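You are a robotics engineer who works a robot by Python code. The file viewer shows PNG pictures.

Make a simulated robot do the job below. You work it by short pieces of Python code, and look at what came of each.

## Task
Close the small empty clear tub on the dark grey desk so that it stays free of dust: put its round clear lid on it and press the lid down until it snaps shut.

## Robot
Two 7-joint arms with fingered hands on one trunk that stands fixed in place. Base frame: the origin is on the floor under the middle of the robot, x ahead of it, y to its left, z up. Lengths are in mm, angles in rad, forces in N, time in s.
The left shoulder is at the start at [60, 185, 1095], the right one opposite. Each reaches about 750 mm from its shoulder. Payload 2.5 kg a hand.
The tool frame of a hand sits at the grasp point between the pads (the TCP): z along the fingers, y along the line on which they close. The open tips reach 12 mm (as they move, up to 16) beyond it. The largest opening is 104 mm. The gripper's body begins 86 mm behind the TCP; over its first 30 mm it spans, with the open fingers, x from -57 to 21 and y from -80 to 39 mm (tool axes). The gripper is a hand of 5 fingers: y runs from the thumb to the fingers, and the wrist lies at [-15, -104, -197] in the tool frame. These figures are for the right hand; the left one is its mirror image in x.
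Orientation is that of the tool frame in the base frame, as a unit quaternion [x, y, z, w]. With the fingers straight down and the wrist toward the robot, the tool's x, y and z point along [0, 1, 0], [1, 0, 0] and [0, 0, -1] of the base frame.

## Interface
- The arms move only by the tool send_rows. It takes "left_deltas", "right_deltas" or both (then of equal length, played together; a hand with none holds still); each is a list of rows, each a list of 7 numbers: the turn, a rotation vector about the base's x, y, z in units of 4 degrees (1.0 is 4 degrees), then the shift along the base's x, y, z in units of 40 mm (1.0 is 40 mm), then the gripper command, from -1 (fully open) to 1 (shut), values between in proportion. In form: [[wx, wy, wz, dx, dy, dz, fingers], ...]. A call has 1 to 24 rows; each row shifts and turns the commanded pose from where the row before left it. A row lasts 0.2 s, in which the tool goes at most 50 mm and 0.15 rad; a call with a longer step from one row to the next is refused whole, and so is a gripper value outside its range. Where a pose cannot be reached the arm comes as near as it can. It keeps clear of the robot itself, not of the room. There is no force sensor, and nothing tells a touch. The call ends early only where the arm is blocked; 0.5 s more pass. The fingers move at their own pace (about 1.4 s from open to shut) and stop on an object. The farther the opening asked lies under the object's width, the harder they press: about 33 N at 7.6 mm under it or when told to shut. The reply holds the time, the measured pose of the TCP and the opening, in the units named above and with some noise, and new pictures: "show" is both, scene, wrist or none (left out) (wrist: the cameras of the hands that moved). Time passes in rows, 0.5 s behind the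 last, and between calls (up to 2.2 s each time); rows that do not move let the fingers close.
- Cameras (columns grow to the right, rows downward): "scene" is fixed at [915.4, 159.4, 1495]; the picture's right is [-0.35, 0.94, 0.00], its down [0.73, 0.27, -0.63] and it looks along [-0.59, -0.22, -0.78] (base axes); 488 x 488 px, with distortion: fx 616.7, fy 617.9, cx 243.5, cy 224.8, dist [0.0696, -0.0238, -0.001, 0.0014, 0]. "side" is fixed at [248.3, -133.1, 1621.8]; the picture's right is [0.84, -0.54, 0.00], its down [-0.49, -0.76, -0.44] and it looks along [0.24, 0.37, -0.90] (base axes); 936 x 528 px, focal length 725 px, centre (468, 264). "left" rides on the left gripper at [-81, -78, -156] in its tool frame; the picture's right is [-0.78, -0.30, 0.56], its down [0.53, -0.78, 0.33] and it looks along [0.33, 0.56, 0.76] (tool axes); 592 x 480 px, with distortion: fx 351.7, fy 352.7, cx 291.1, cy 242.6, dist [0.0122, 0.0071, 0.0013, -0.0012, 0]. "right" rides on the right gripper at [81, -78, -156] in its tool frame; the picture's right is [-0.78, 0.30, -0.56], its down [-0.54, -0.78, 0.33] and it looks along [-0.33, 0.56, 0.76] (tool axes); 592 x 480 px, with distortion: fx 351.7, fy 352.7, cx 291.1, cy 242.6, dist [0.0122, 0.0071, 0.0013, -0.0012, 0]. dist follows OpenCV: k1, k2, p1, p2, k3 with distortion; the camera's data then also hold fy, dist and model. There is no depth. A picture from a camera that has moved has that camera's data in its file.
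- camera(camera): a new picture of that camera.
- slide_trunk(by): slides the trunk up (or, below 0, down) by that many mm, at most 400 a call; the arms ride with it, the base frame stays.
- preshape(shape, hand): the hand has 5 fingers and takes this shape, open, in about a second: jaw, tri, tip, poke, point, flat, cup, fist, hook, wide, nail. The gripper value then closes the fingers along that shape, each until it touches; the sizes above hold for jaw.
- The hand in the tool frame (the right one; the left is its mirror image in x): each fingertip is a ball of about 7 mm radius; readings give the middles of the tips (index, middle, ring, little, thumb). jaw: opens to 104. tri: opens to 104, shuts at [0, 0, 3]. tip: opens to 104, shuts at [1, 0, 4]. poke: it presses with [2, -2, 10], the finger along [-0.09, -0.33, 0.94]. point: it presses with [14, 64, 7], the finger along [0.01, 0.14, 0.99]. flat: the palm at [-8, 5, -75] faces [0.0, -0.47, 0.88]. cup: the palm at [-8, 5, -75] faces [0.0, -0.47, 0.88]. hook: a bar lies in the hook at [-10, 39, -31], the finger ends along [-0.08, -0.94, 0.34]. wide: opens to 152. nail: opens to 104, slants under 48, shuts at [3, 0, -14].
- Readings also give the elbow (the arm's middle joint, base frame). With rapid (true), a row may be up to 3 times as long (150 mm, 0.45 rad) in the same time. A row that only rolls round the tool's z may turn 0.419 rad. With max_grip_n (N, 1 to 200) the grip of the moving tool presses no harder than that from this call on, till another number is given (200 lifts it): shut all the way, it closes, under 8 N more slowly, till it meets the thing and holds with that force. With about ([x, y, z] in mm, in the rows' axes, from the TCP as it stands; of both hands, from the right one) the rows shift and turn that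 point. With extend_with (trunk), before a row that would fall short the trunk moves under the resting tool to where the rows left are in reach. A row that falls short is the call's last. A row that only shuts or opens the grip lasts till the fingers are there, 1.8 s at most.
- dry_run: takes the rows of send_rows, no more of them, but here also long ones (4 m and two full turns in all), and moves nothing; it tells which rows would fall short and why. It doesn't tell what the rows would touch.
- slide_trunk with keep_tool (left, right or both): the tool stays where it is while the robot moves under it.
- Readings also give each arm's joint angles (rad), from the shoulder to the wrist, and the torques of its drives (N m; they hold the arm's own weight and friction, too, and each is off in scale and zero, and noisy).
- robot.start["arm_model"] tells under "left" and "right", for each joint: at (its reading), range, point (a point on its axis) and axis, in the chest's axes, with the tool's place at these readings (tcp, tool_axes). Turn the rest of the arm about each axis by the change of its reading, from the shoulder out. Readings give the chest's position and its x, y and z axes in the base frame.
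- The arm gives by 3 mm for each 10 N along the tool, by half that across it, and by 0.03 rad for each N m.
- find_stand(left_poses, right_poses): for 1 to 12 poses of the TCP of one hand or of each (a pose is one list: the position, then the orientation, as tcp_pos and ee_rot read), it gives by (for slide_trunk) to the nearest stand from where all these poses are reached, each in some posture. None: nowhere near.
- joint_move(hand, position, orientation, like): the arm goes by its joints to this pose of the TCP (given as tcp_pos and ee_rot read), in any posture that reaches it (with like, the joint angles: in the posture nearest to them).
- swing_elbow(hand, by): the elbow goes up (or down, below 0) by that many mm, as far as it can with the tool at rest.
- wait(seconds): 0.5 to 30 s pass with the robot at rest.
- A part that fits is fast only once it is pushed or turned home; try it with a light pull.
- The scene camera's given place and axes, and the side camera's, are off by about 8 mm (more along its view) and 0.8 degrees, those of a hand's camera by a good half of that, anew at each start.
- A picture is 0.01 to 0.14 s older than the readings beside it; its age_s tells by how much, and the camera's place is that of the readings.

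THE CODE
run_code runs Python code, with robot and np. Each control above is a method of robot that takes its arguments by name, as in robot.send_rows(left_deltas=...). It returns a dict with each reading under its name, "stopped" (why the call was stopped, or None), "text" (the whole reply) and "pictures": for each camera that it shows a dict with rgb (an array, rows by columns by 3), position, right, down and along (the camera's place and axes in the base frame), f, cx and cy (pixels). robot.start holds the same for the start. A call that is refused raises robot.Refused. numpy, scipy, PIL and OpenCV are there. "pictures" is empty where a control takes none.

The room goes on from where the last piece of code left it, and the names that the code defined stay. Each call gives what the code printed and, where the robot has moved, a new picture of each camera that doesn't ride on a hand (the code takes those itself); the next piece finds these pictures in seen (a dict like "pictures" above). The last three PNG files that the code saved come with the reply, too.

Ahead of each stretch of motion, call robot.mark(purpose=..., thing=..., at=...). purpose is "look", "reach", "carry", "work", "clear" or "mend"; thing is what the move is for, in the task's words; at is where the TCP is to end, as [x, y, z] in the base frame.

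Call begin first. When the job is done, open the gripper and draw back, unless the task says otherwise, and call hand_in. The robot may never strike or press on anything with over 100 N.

Request:
begin()

```text
The code runs in /workdir/runs/start0.
time: 0.0
left_tcp_pos: [429.7, 241.8, 1046.3]
left_ee_rot: [0.707, 0.707, -0.001, -0.001]
left_gripper_width: 103.6
left_shape: jaw
left_fingertips: [[-6.0, 58.1, 3.1], [11.5, 58.7, 4.2], [27.5, 60.4, 0.4], [43.0, 57.0, -19.3], [0.4, -58.1, 1.8]]
left_joint angles: [1.257, 0.983, -0.524, 2.042, 1.206, -1.922, 0.728]
left_joint torques: [11.24, 1.67, 2.92, 0.41, -0.38, 0.73, -0.03]
left_elbow: [214.9, 402.0, 1065.5]
right_tcp_pos: [497.1, -179.1, 986.0]
right_ee_rot: [0.707, 0.707, -0.001, 0.0]
right_gripper_width: 103.7
right_shape: jaw
right_fingertips: [[6.5, 58.2, 3.7], [-11.2, 59.0, 4.1], [-27.9, 59.2, -0.1], [-43.1, 56.6, -18.8], [-0.7, -59.5, 2.6]]
right_joint angles: [1.436, 0.866, -1.047, 1.885, -2.059, 1.607, -2.264]
right_joint torques: [9.49, 0.45, 6.0, 0.2, -0.53, -0.5, -0.04]
right_elbow: [246.4, -377.7, 1080.2]
trunk travel left (down, up): [-650.0, 200.0]
chest position: [4.1, 0.5, 1095.8]
chest axes: [[1.0, 0.0, -0.0037], [0.0, 1.0, -0.0003], [0.0037, 0.0003, 1.0]]
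at 0 s; pictures: scene, side
```

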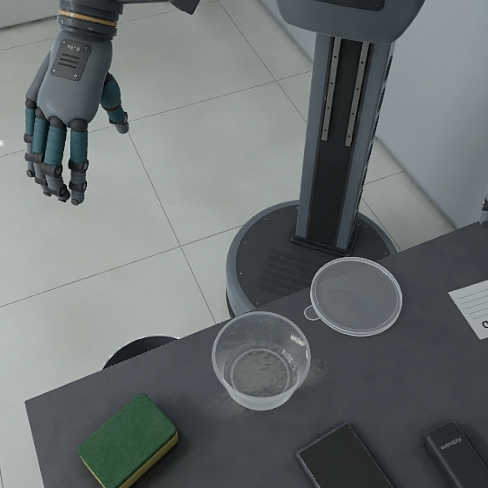

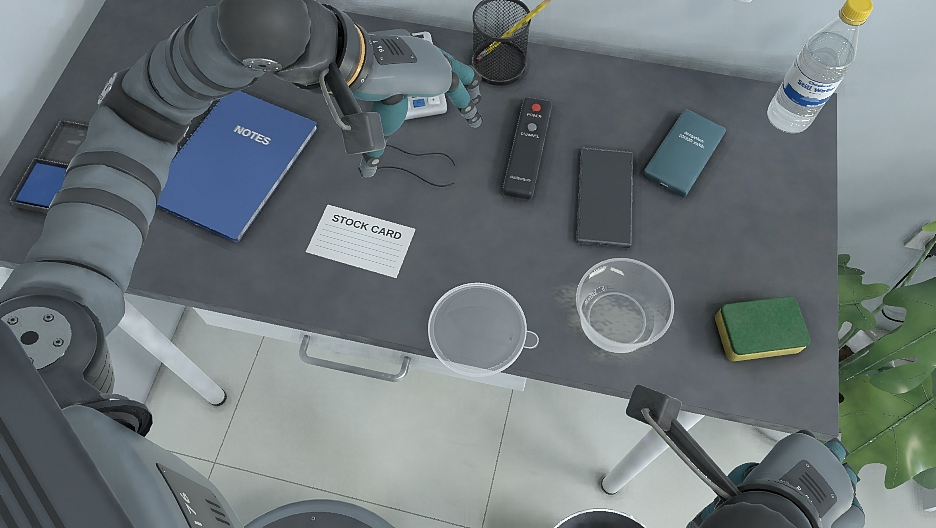

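```python
import numpy as np, cv2
from PIL import Image
print(robot.start.keys())
pics={}
for c in ['scene','side','left','right']:
    r=robot.camera(camera=c)
    print(r['text'][:600])
    pics[c]=r['pictures'][c]
    print({k:v for k,v in pics[c].items() if k!='rgb'})
def crop(p,x0,y0,x1,y1,s,name):
    im=Image.fromarray(p['rgb'][y0:y1,x0:x1]).resize(((x1-x0)*s,(y1-y0)*s),Image.BICUBIC); im.save(name)
crop(pics['scene'],195,235,425,425,5,'a.png')
crop(pics['side'],410,240,690,400,5,'b.png')
Image.fromarray(np.hstack([pics['left']['rgb'],pics['right']['rgb']])).save('c.png')
print(robot.start['arm_model'])
```

```text
dict_keys(['stopped', 'text', 'time', 'left_tcp_pos', 'left_ee_rot', 'left_gripper_width', 'left_shape', 'left_fingertips', 'left_joint angles', 'left_joint torques', 'left_elbow', 'right_tcp_pos', 'right_ee_rot', 'right_gripper_width', 'right_shape', 'right_fingertips', 'right_joint angles', 'right_joint torques', 'right_elbow', 'trunk travel left (down, up)', 'chest position', 'chest axes', 'pictures', 'arm_model'])
taken
{'position': array([ 915.4,  159.4, 1495. ]), 'right': array([-0.3487,  0.9372,  0.    ]), 'down': array([ 0.7276,  0.2707, -0.6303]), 'along': array([-0.5907, -0.2198, -0.7763]), 'f': 616.7, 'cx': 243.5, 'cy': 224.8, 'fy': 617.9, 'dist': array([ 0.0696, -0.0238, -0.001 ,  0.0014,  0.    ]), 'model': 'radial', 'age_s': 0.059}
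taken
{'position': array([ 248.3, -133.1, 1621.8]), 'right': array([ 0.841, -0.541,  0.   ]), 'down': array([-0.486 , -0.7555, -0.4393]), 'along': array([ 0.2376,  0.3694, -0.8984]), 'f': 725.3, 'cx': 468.0, 'cy': 264.0, 'age_s': 0.085}
taken
{'position': array([ 351.6,  160.3, 1200.3]), 'right': array([-0.2969, -0.7755, -0.5572]), 'down': array([-0.7771,  0.5354, -0.331 ]), 'along': array([ 0.5551,  0.3348, -0.7615]), 'f': 351.7, 'cx': 291.1, 'cy': 242.6, 'fy': 352.7, 'dist': array([ 0.0122,  0.0071,  0.0013, -0.0012,  0.    ]), 'model': 'radial', 'age_s': 0.035}
taken
{'position': array([ 419.7,  -97.1, 1142.9]), 'right': array([ 0.2979, -0.7764,  0.5554]), 'down': array([-0.7759, -0.5359, -0.3329]), 'along': array([ 0.556 , -0.3316, -0.762 ]), 'f': 351.7, 'cx': 291.1, 'cy': 242.6, 'fy': 352.7, 'dist': array([ 0.0122,  0.0071,  0.0013, -0.0012,  0.    ]), 'model': 'radial', 'age_s': 0.026}
{'left': {'at': [1.25646, 0.98279, -0.5229, 2.04221, 1.20532, -1.92196, 0.72798], 'range': [[-1.15192, 2.96706], [-0.40143, 2.56563], [-2.56563, 2.56563], [0.03491, 2.51327], [-2.86234, 2.86234], [-2.00713, 2.00713], [-3.00197, 3.00197]], 'point': [[55.9, 124.5, 0.2], [55.9, 184.7, 0.2], [98.7, 252.1, -13.5], [211.7, 403.8, -31.5], [255.6, 365.1, 28.8], [316.0, 256.8, 150.0], [349.4, 256.8, 106.2]], 'axis': [[0.0, -1.0, -0.0003], [0.3056, -0.0003, 0.9522], [-0.5281, -0.8321, 0.1692], [0.5338, -0.4803, -0.696], [-0.3485, 0.6249, -0.6986], [-0.5288, -0.7465, -0.404], [-0.6068, -0.0003, 0.7949]], 'slides': [False, False, False, False, False, False, False], 'tcp': [421.7, 241.8, -46.6], 'tool_axes': [[-0.0001, 1.0, 0.0003], [1.0, 0.0001, 0.0063], [0.0063, 0.0003, -1.0]]}, 'right': {'at': [1.43571, 0.86551, -1.04667, 1.88496, -2.05896, 1.60658, -2.26387], 'range': [[-1.15192, 2.96706], [-0.40143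, 2.56563], [-2.56563, 2.56563], [0.03491, 2.51327], [-2.86234, 2.86234], [-2.00713, 2.00713], [-3.00197, 3.00197]], 'point': [[55.9, -125.1, 0.1], [55.9, -185.3, 0.1], [108.0, -247.0, -6.8], [243.8, -379.7, -14.7], [300.1, -327.9, 20.2], [384.3, -194.6, 92.4], [417.6, -194.5, 48.6]], 'axis': [[0.0, -1.0, -0.0003], [-0.131, 0.0003, -0.9914], [0.6427, -0.7613, -0.0852], [-0.2643, -0.3247, 0.9081], [0.4853, 0.7689, 0.4162], [-0.6122, 0.6387, -0.4662], [0.6065, 0.001, -0.7951]], 'slides': [False, False, False, False, False, False, False], 'tcp': [489.8, -179.4, -104.3], 'tool_axes': [[-0.0008, 1.0, 0.0006], [1.0, 0.0008, 0.0059], [0.0059, 0.0006, -1.0]]}}
at 0 s; pictures: a.png, b.png, c.png
```

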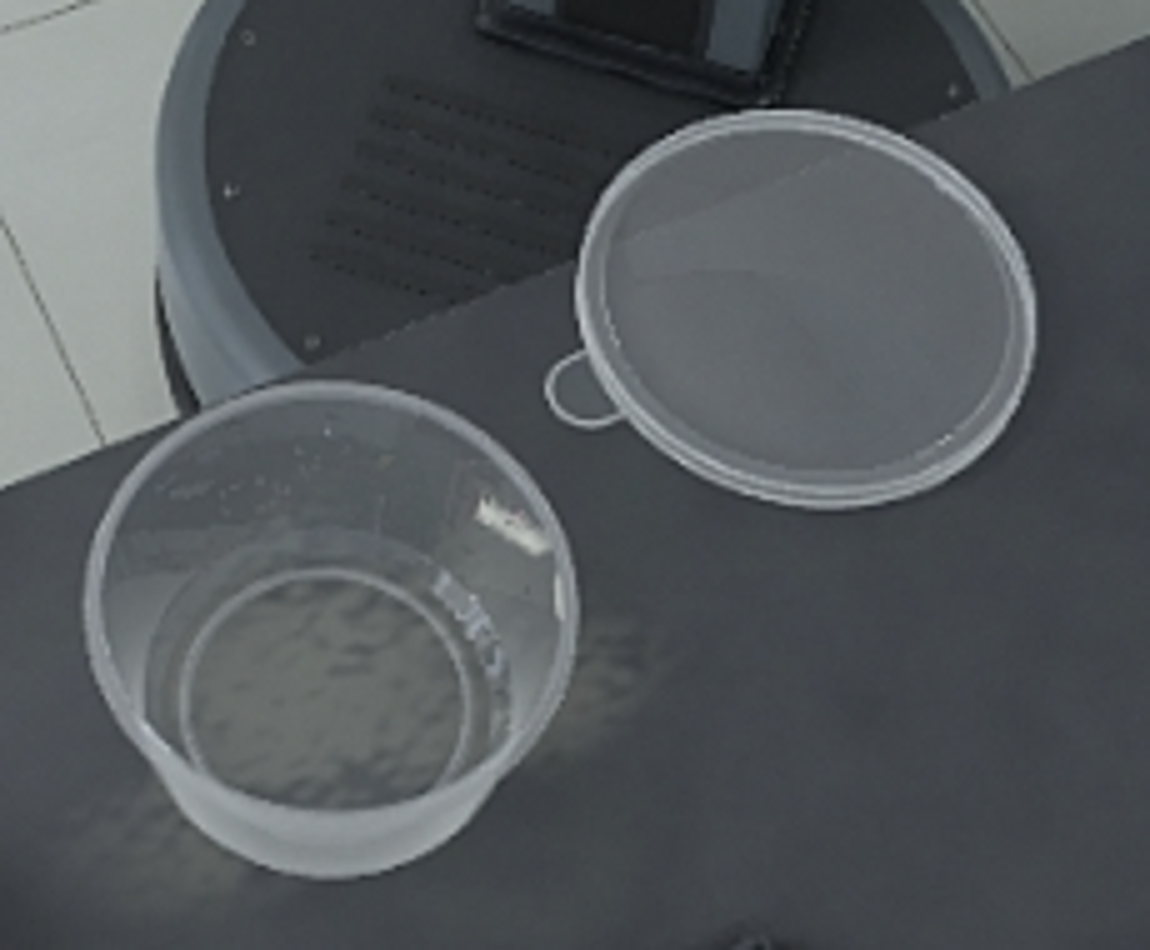

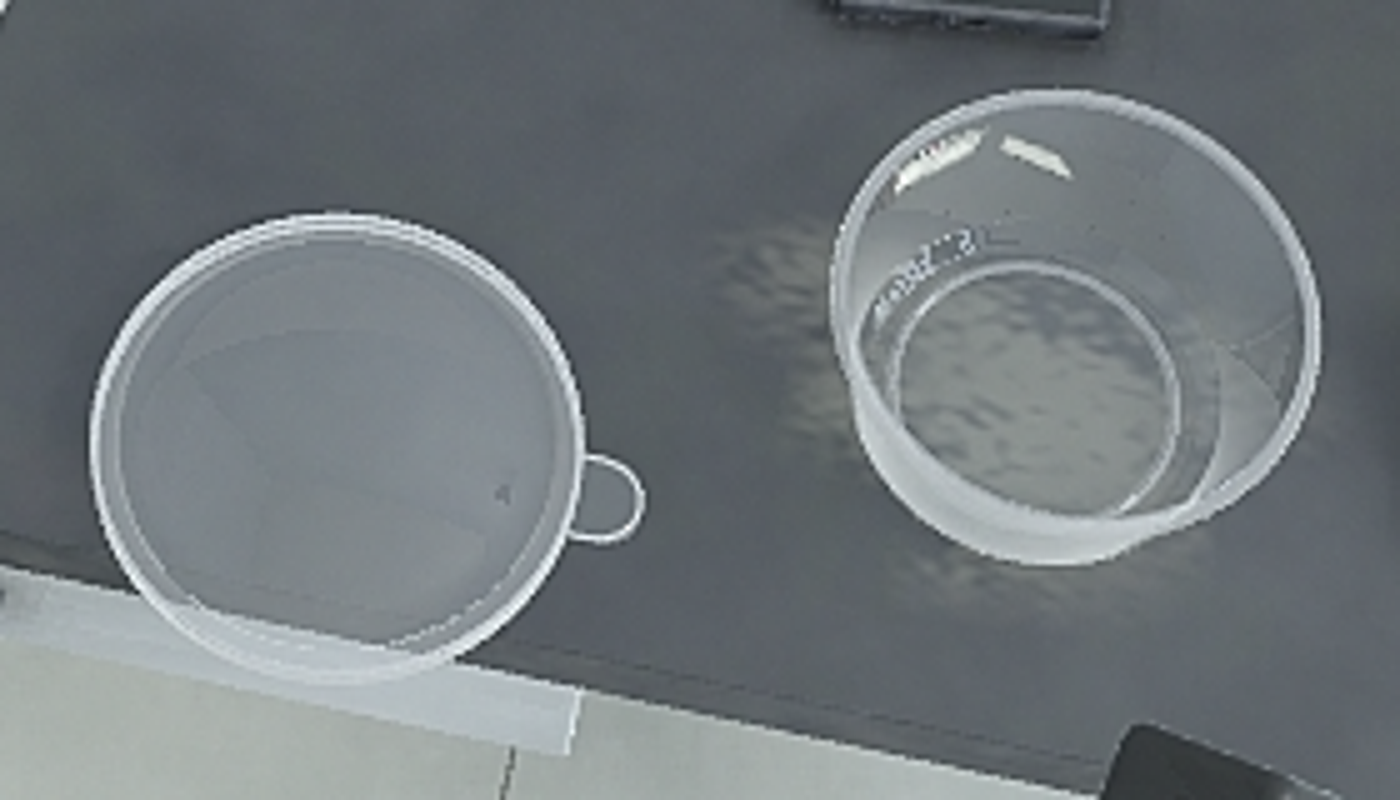

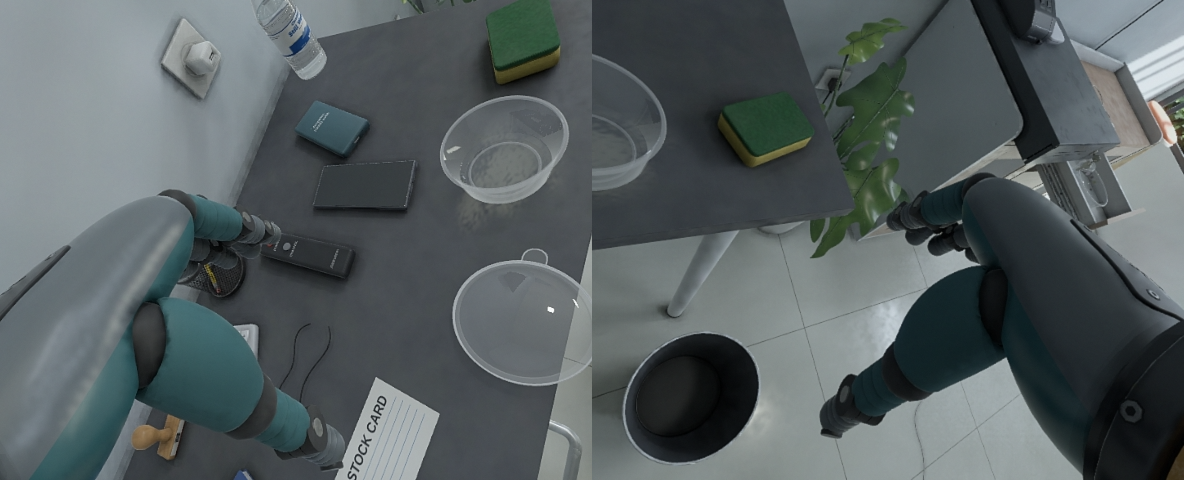

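```python
from scipy.optimize import least_squares
from scipy.spatial.transform import Rotation as R
def KD(p):
    K=np.array([[p['f'],0,p['cx']],[0,p.get('fy',p['f']),p['cy']],[0,0,1.]])
    return K,np.array(p.get('dist',np.zeros(5)),float)
def Rm(p):
    M=np.array([p['right'],p['down'],p['along']],float)
    u,s,vt=np.linalg.svd(M); return u@vt
def proj(p,X):
    X=np.atleast_2d(np.array(X,float)); K,D=KD(p)
    Xc=(X-p['position'])@Rm(p).T
    uv,_=cv2.projectPoints(Xc.reshape(-1,1,3),np.zeros(3),np.zeros(3),K,D)
    return uv.reshape(-1,2)
def ray(p,uv):
    K,D=KD(p)
    n=cv2.undistortPoints(np.array(uv,float).reshape(-1,1,2),K,D).reshape(-1,2)
    d=np.c_[n,np.ones(len(n))]@Rm(p)
    return d/np.linalg.norm(d,axis=1)[:,None]
def onz(p,uv,z):
    d=ray(p,uv); t=(z-p['position'][2])/d[:,2]
    return p['position']+d*t[:,None]
def tri(obs):
    A=np.zeros((3,3));b=np.zeros(3)
    for p,uv in obs:
        d=ray(p,uv)[0]; M=np.eye(3)-np.outer(d,d); A+=M;b+=M@p['position']
    X=np.linalg.solve(A,b)
    return X,[np.round(proj(p,X)[0]-uv,1) for p,uv in obs]
S,D_,L,Rr=pics['scene'],pics['side'],pics['left'],pics['right']
print('lid ctr',tri([(S,(356.5,296.5)),(D_,(477.4,329.2)),(L,(524,322))]))
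print('tab',tri([(S,(311,312.5)),(D_,(531.5,339.5)),(L,(535,257))]))
print('tub rim',tri([(S,(261,354.5)),(D_,(625,301.5)),(L,(505,142))]))
print('tub bot',tri([(S,(260,374)),(D_,(617,319)),(L,(506,167))]))
print('card',tri([(S,(447.5,292.5)),(D_,(397,278)),(L,(439.5,413.5))]))
print('desk corner',tri([(S,(25,401)),(D_,(838,438)),(Rr,(262,214))]))
crop(L,420,70,592,400,4,'a.png')
crop(Rr,0,20,290,270,4,'b.png')
```

```text
lid ctr (array([426.73483811, 140.00527757, 765.02932369]), [array([-3.4, -0.1]), array([-7.6,  1. ]), array([-5.2, -6.7])])
tab (array([476.45052197,  91.03807048, 768.27005685]), [array([-1.9,  1. ]), array([-6.8,  0.5]), array([-1.4, -5.8])])
tub rim (array([583.80987204,  53.58357885, 820.45264326]), [array([-3.8, -0.2]), array([-5.7,  2.5]), array([-5.8, -2.8])])
tub bot (array([584.20591748,  54.13471075, 767.12411568]), [array([-3.2,  0.5]), array([-5.6,  0.9]), array([-2.7, -3. ])])
card (array([378.85836577, 256.99354942, 768.47616367]), [array([-2.3,  0.3]), array([-7. , -1.2]), array([-0.4, -7.1])])
desk corner (array([ 714.37120403, -206.47850587,  760.92823946]), [array([-2.6,  0.4]), array([-4.7,  1.2]), array([ 0.9, -2.2])])
at 0 s; pictures: a.png, b.png
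```

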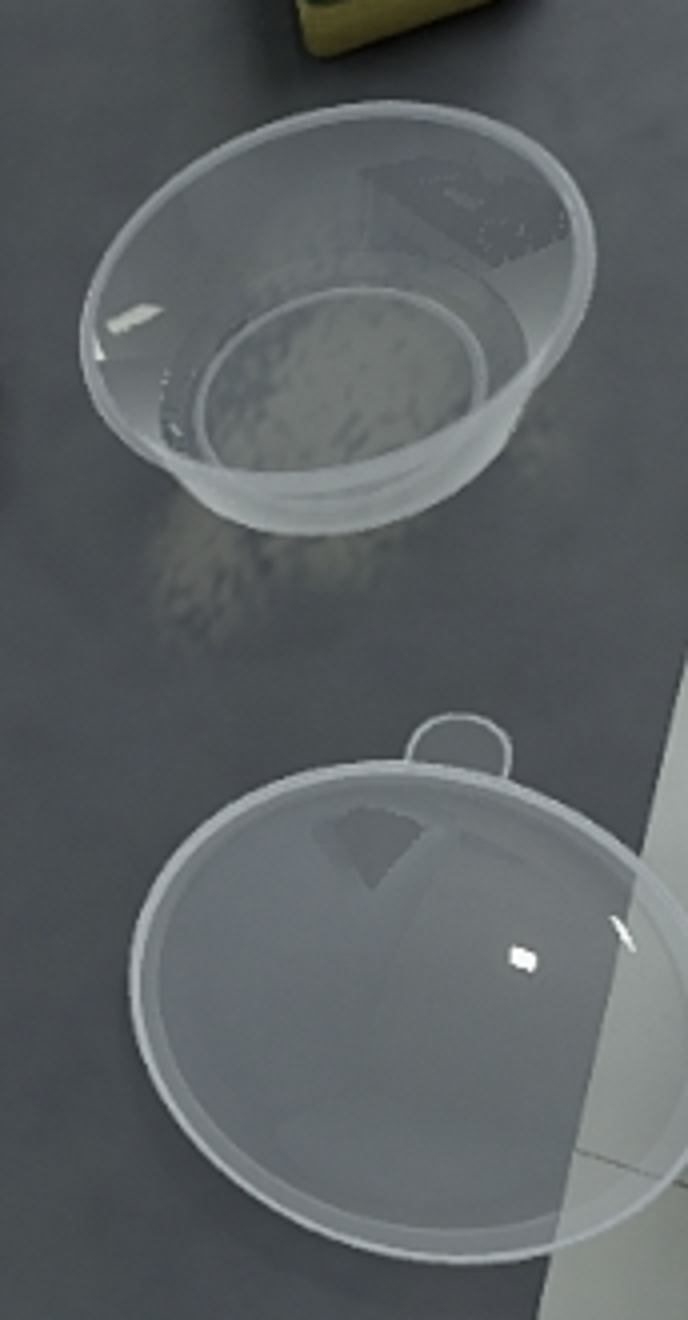

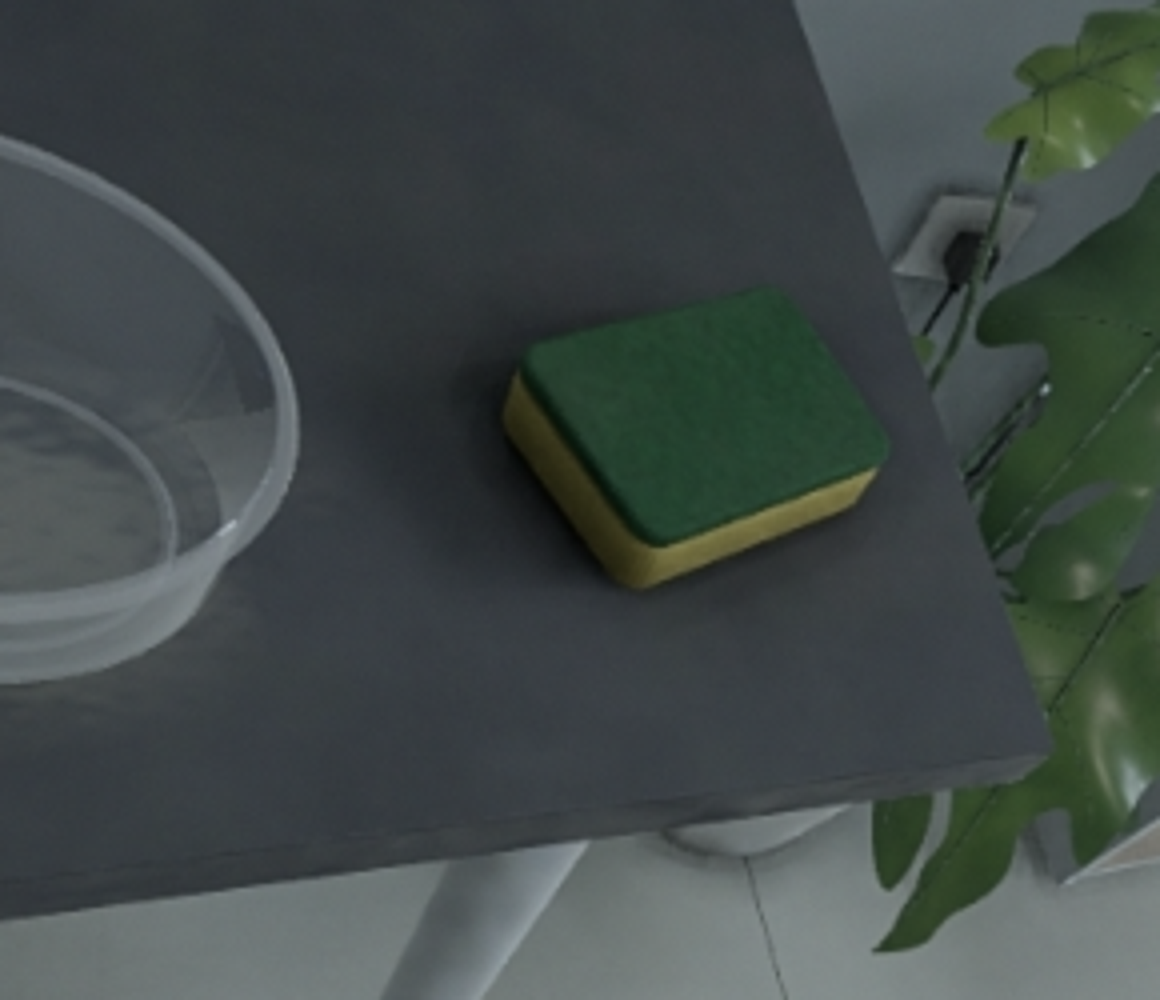

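```python
def avgpic(c,n=6):
    ps=[robot.camera(camera=c)['pictures'][c] for i in range(n)]
    p=dict(ps[-1]); p['rgb']=np.clip(np.mean([q['rgb'].astype(float) for q in ps],0)+.5,0,255).astype(np.uint8)
    for k in ['position','right','down','along']: p[k]=np.mean([q[k] for q in ps],0)
    print(c,'pixel sd',np.std([q['rgb'].astype(float) for q in ps],0).mean(),'pos sd',np.std([q['position'] for q in ps],0))
    return p
S,D_,L,Rr=[avgpic(c) for c in ['scene','side','left','right']]
def crop(p,x0,y0,x1,y1,s,name,gain=None):
    a=p['rgb'][y0:y1,x0:x1].astype(float)
    if gain: a=np.clip((a-gain[0])/(gain[1]-gain[0])*255,0,255)
    im=Image.fromarray(a.astype(np.uint8)).resize(((x1-x0)*s,(y1-y0)*s),Image.LANCZOS); im.save(name)
crop(S,298,250,410,345,11,'a.png',(50,200))
crop(D_,420,275,545,385,10,'b.png',(60,230))
crop(L,445,240,592,395,8,'c.png',(50,190))
```

```text
scene pixel sd 0.6757430589156398 pos sd [0. 0. 0.]
side pixel sd 0.7050147178234468 pos sd [2.84217094e-14 0.00000000e+00 0.00000000e+00]
left pixel sd 1.5316465868696445 pos sd [5.68434189e-14 2.84217094e-14 0.00000000e+00]
right pixel sd 3.2857187721777845 pos sd [0.00000000e+00 1.42108547e-14 2.27373675e-13]
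at 0 s; pictures: a.png, b.png, c.png
```

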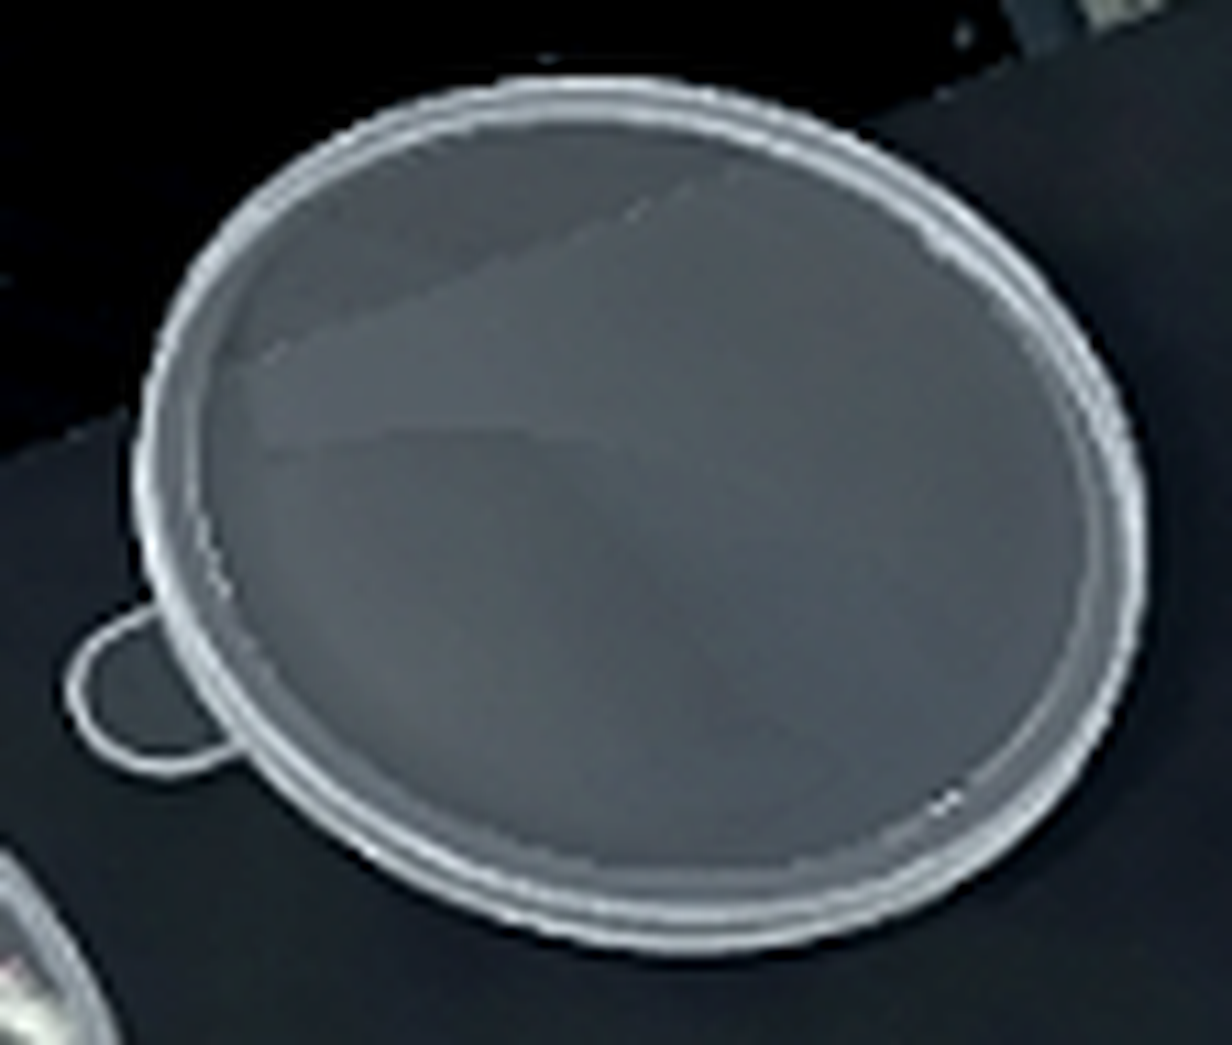

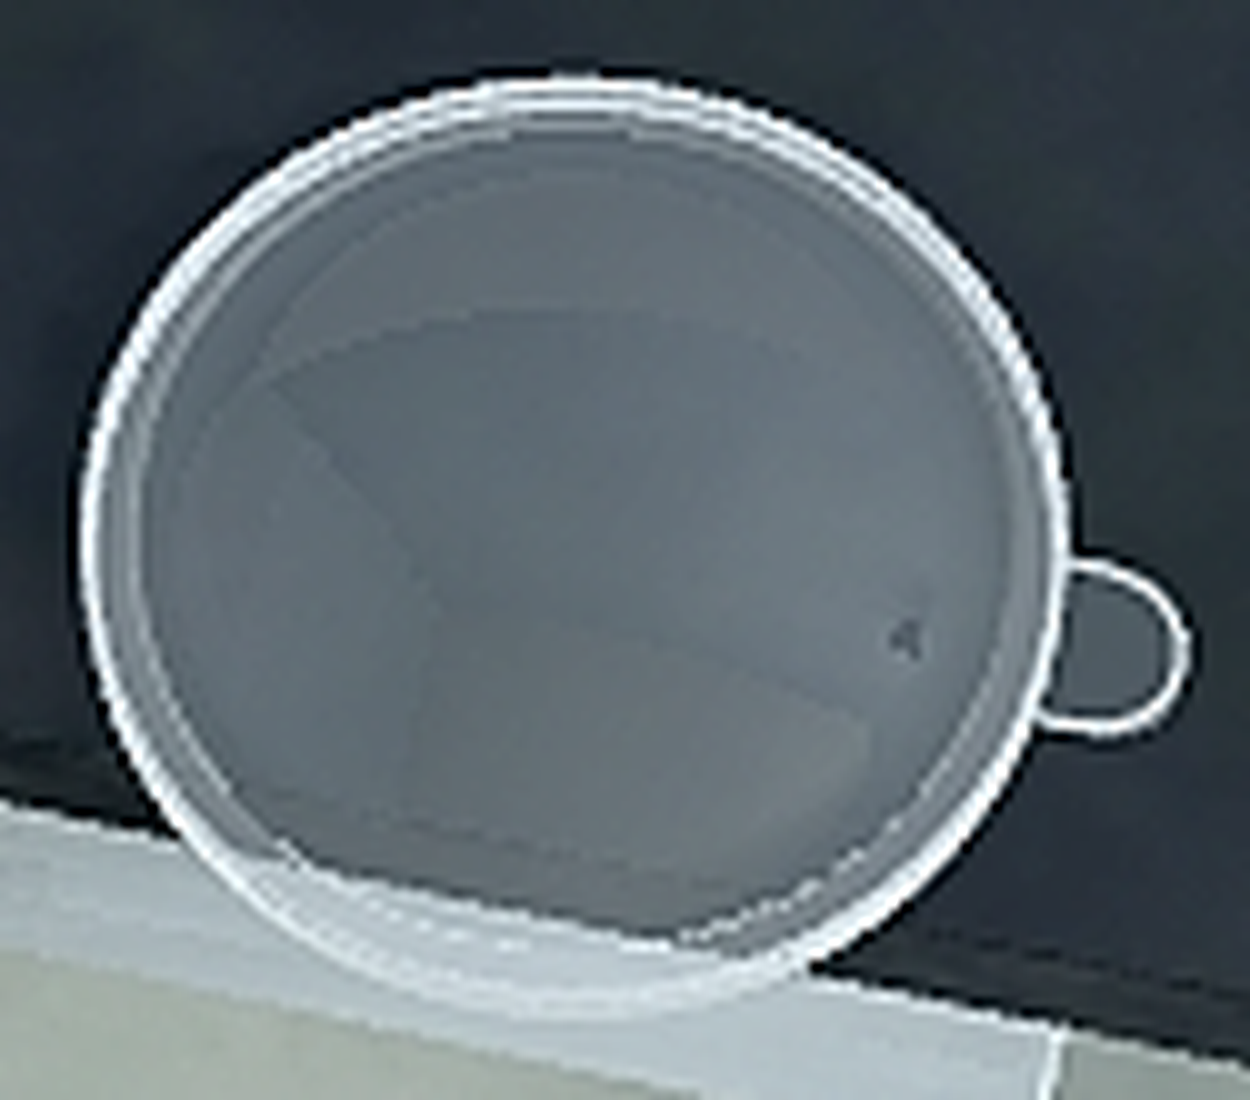

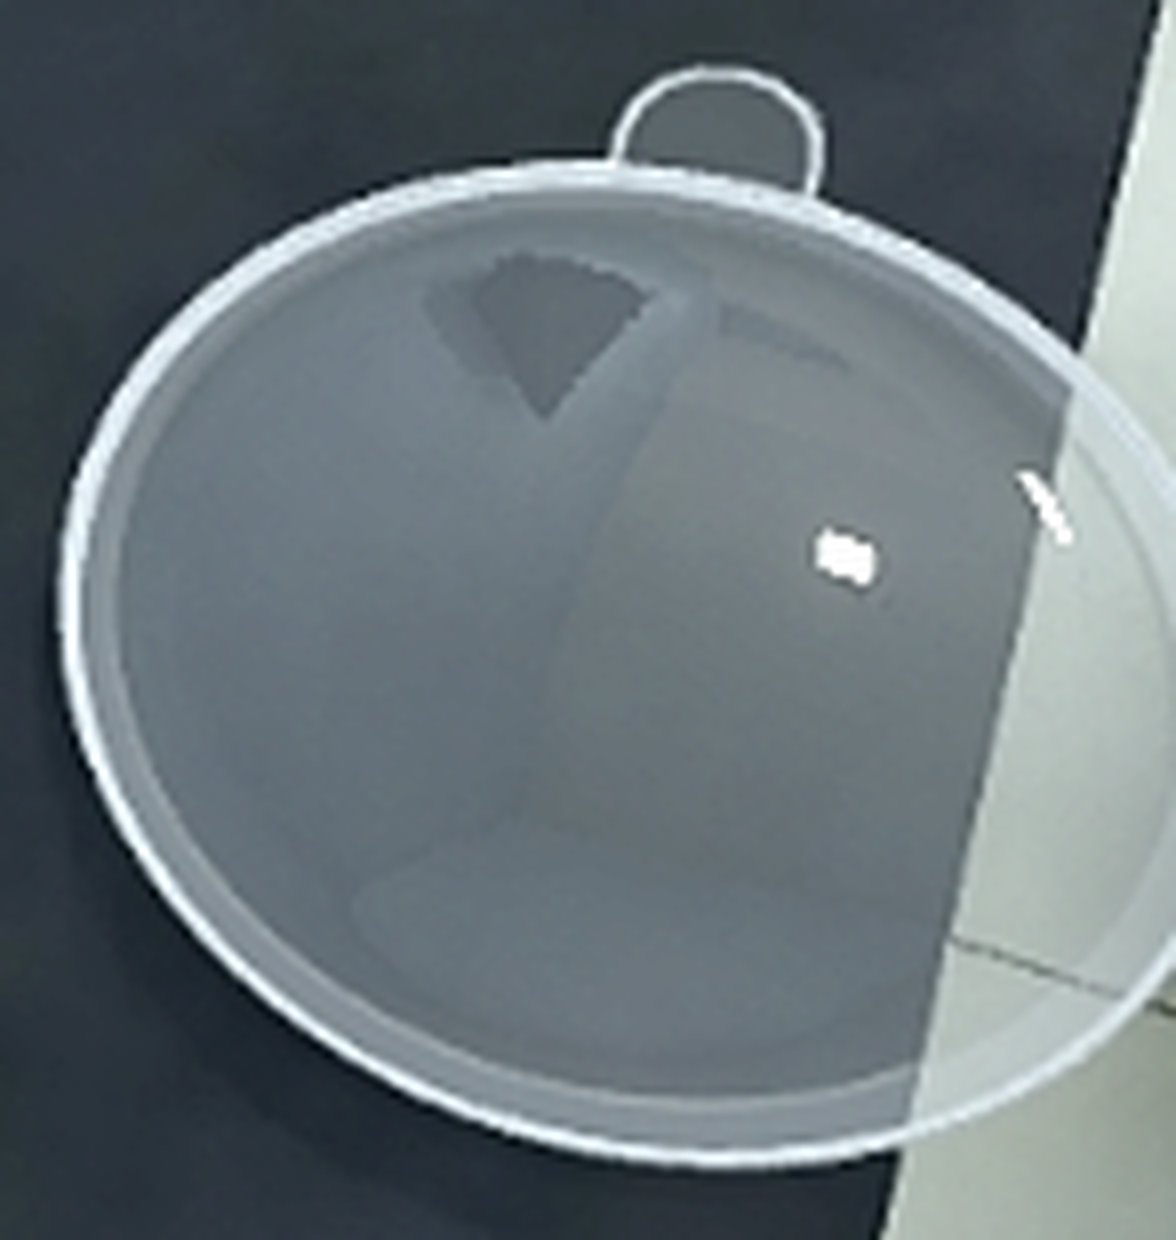

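```python
crop(S,0,200,488,488,3,'a.png',(20,200))
crop(D_,290,60,860,460,3,'b.png',(20,220))
crop(L,250,0,592,480,3,'c.png',(20,200))
```

```text
at 0 s; pictures: a.png, b.png, c.png
```

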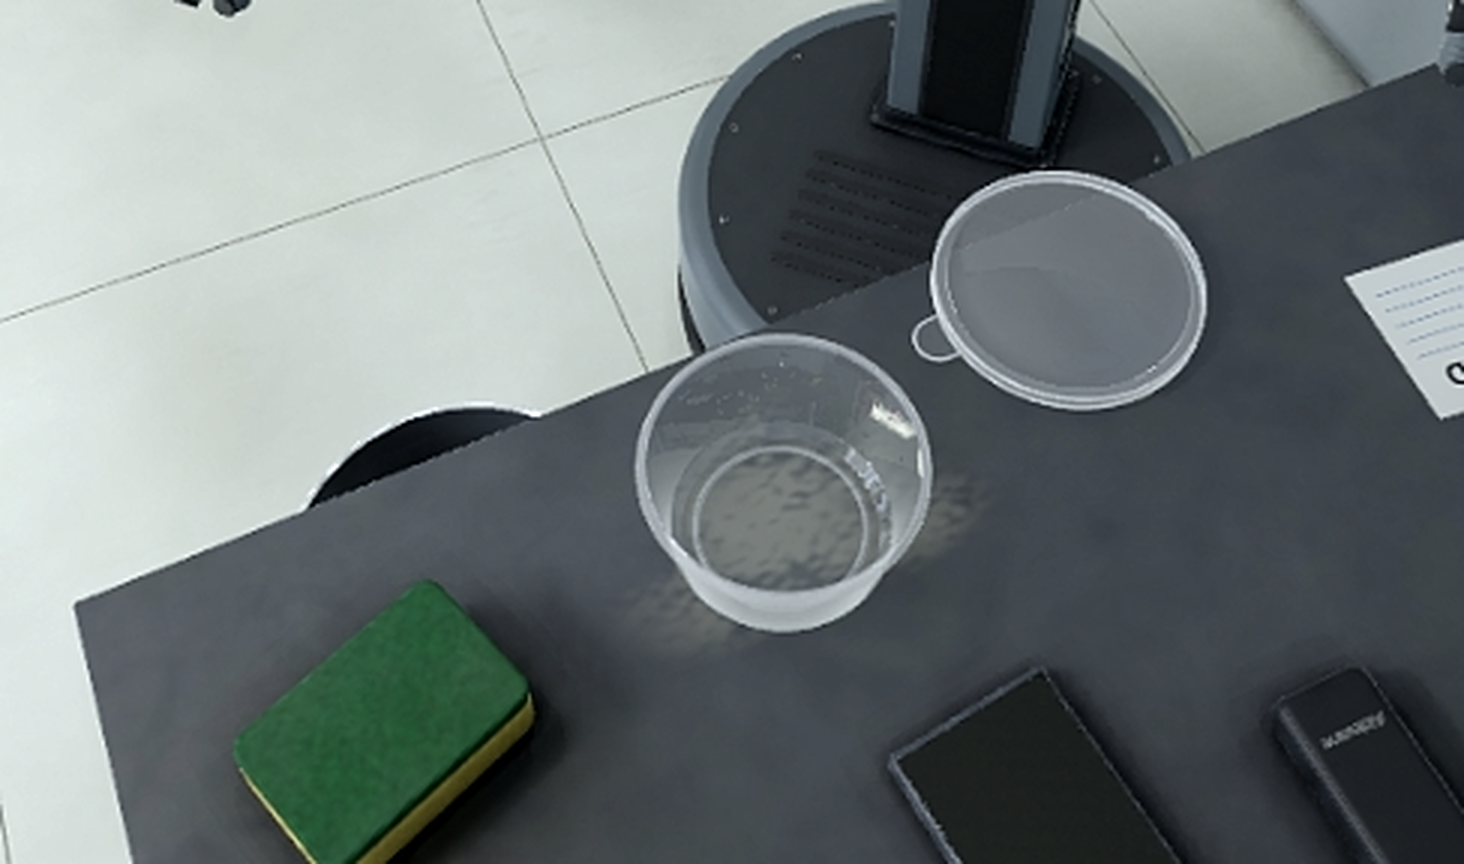

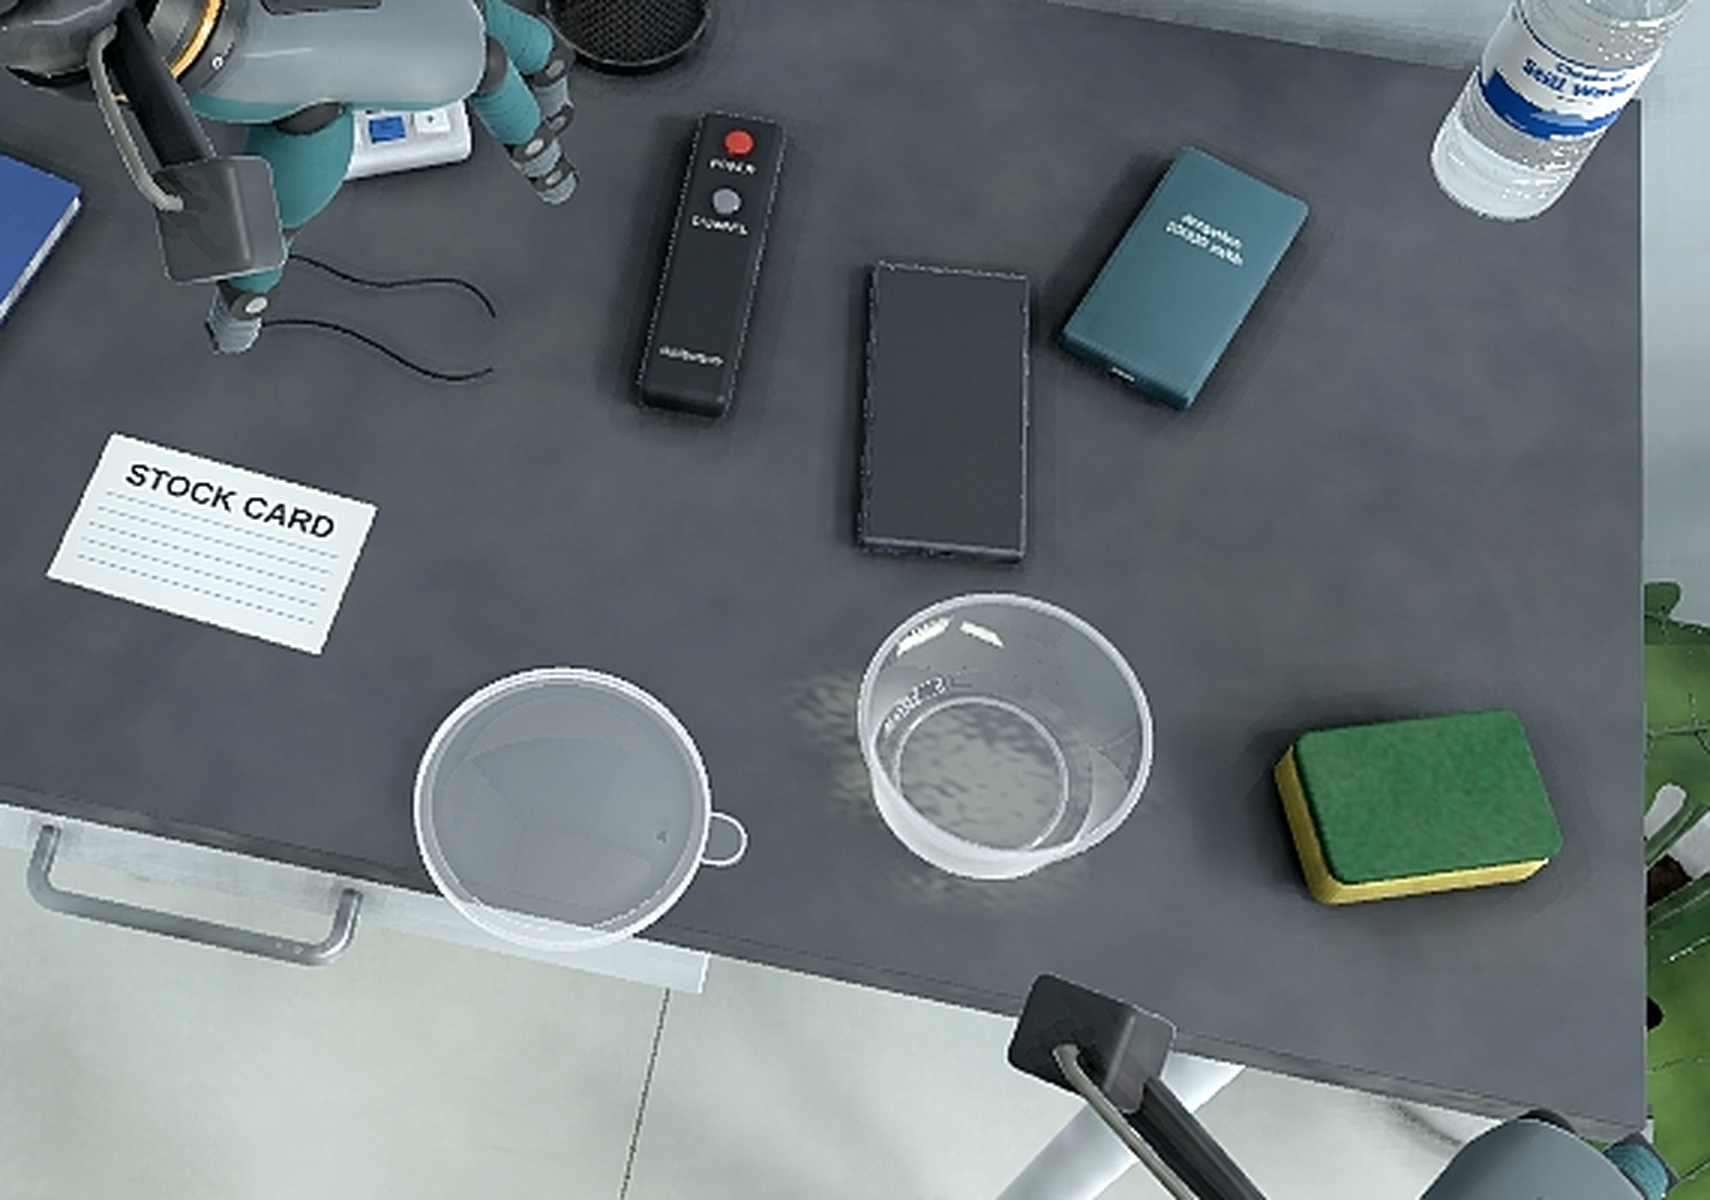

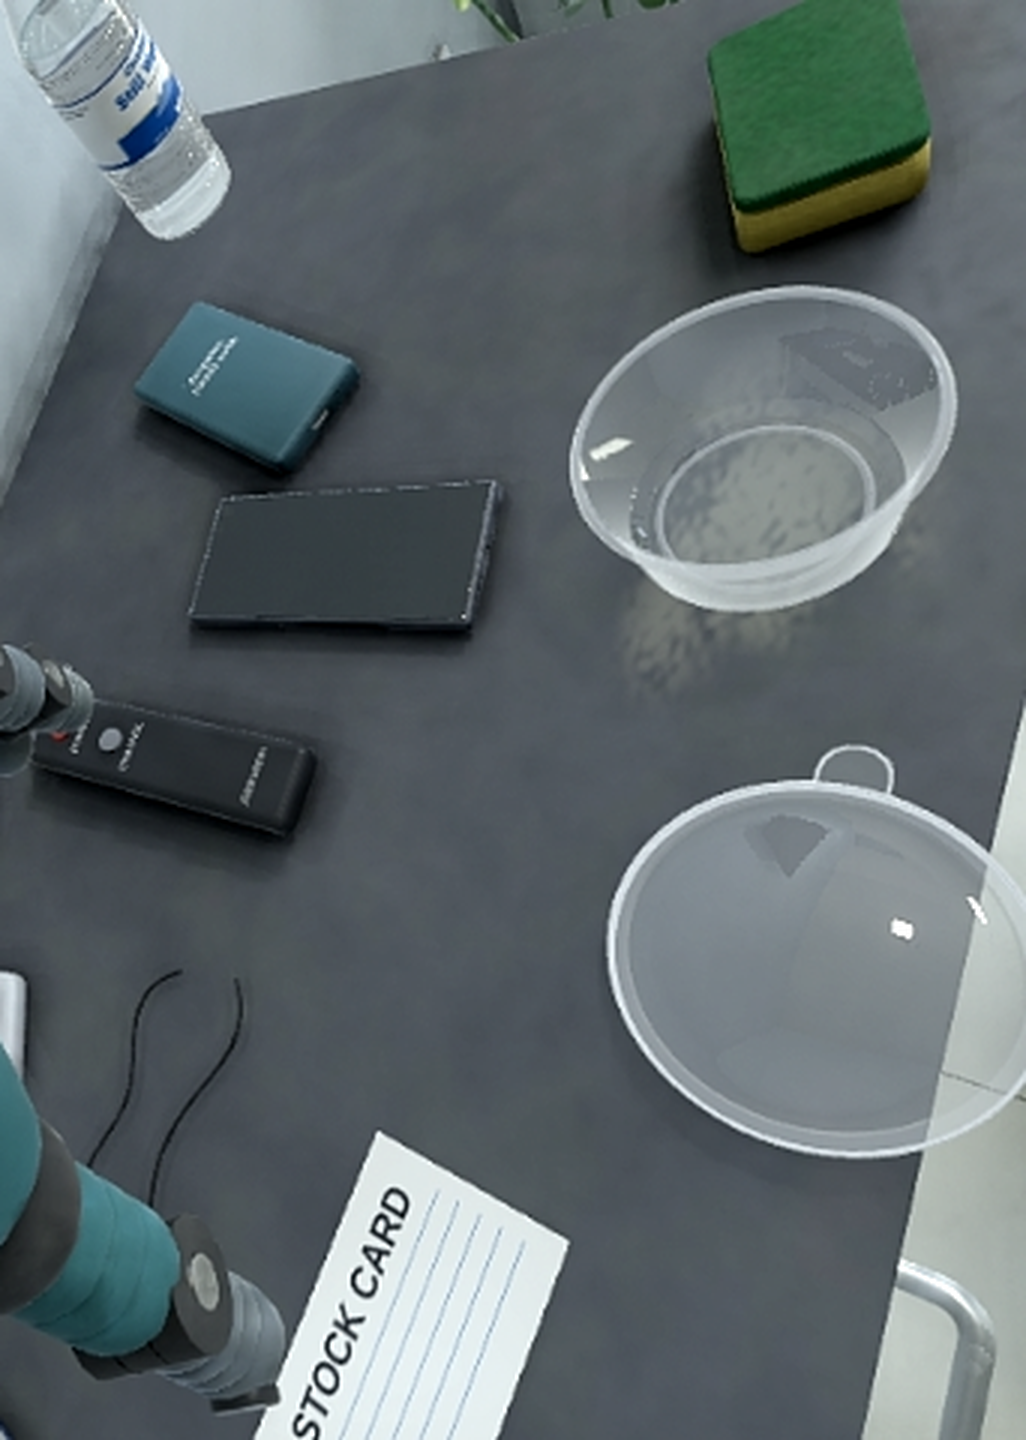

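```python
from scipy.ndimage import map_coordinates, gaussian_filter1d
def U(x0,y0,s): return lambda u,v:(x0+(u+.5)/s-.5,y0+(v+.5)/s-.5)
us,ud,ul,ur=U(0,200,3),U(290,60,3),U(250,0,3),U(0,20,4)
V={'S':('scene',S),'D':('side',D_),'L0':('left',L),'R0':('right',Rr)}
pts={ 'cA':{'S':us(1345,277),'D':ud(321,655),'L0':ul(570,1242)},
 'cB':{'S':us(1443,419),'D':ud(378,506),'L0':ul(379,1130)},
 'e1':{'D':ud(495,318),'L0':ul(182,971)},'e2':{'D':ud(493,370),'L0':ul(237,979)},
 'btn':{'D':ud(726,201),'L0':ul(110,739)},
 'p1':{'D':ud(861,540),'L0':ul(470,622),'S':us(1041,670)},'p2':{'D':ud(1023,552),'L0':ul(494,482),'S':us(891,762)},
 'p3':{'D':ud(875,264),'L0':ul(191,617)},'p4':{'D':ud(1028,276),'L0':ul(220,497)},
 'logo':{'D':ud(692,356),'L0':ul(253,776),'S':us(1354,729)},
 'dc':{'S':us(74,605),'D':ud(1647,1128),'R0':ur(1053,752)},
 'sp':{'D':ud(1122,374),'L0':ul(319,420)},
}
ondesk={'cA':0.4,'cB':0.4,'e1':0.8,'e2':0.8,'dc':0}
def edgepts(p,c,rad,z,w=6,n=90,thr=18,keep=None):
    # outermost bright->dark edge near a predicted circle
    g=p['rgb'].astype(float).mean(2); out=[]
    H,W=g.shape
    a=np.linspace(0,2*np.pi,n,endpoint=False)
    P=proj(p,np.c_[c[0]+rad*np.cos(a),c[1]+rad*np.sin(a),np.full(n,z)])
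    T=np.roll(P,-1,0)-np.roll(P,1,0); N=np.c_[T[:,1],-T[:,0]]; N/=np.linalg.norm(N,axis=1)[:,None]
    if ((P-P.mean(0))*N).sum()<0: N=-N
    t=np.arange(-w,w+.01,.1)
    for i in range(n):
        q=P[i]+t[:,None]*N[i]
        if q[:,0].min()<1 or q[:,0].max()>W-2 or q[:,1].min()<1 or q[:,1].max()>H-2: continue
        if keep is not None and not keep(P[i],a[i]): continue
        pr=map_coordinates(g,[q[:,1],q[:,0]],order=1); d=-gaussian_filter1d(pr,3,order=1)*10
        j=np.argmax(d)
        if d[j]<thr or j<3 or j>len(t)-4: continue
        out.append(q[j])
    return np.array(out)
def show(p,box,s,name,sets=(),gain=None):
    x0,y0,x1,y1=box
    a=p['rgb'][y0:y1,x0:x1].astype(float)
    if gain: a=np.clip((a-gain[0])/(gain[1]-gain[0])*255,0,255)
    im=np.array(Image.fromarray(a.astype(np.uint8)).resize(((x1-x0)*s,(y1-y0)*s),Image.LANCZOS))
    for P,col in sets:
        for u,v in P: cv2.circle(im,(int(round((u-x0+.5)*s-.5)),int(round((v-y0+.5)*s-.5))),2,col,-1)
    if name: Image.fromarray(im).save(name)
    return im
E={'lid':{},'tub':{}}
for v,cl,ct in [('S',(356.6,296.6),(261,354.5)),('D',(477.4,329.2),(625,301.5)),('L0',(527,322),(505,139))]:
    p=V[v][1]
    E['lid'][v]=edgepts(p,onz(p,cl,767)[0],63,767)
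    E['tub'][v]=edgepts(p,onz(p,ct,820)[0],59,820,w=5)
p=V['R0'][1]; E['tub']['R0']=edgepts(p,(584,54),59,820,w=9,thr=10)
ims=[show(S,(200,245,420,420),4,None,[(E['lid']['S'],(255,0,0)),(E['tub']['S'],(0,255,0))]),
 show(D_,(420,245,690,385),4,None,[(E['lid']['D'],(255,0,0)),(E['tub']['D'],(0,255,0))]),
 np.hstack([show(L,(430,85,592,395),3,None,[(E['lid']['L0'],(255,0,0)),(E['tub']['L0'],(0,255,0))]),show(Rr,(0,0,162,310),3,None,[(E['tub']['R0'],(0,255,0))])])]
for im,n in zip(ims,'abc'): Image.fromarray(im).save(n+'.png')
```

```text
at 0 s; pictures: a.png, b.png, c.png
```

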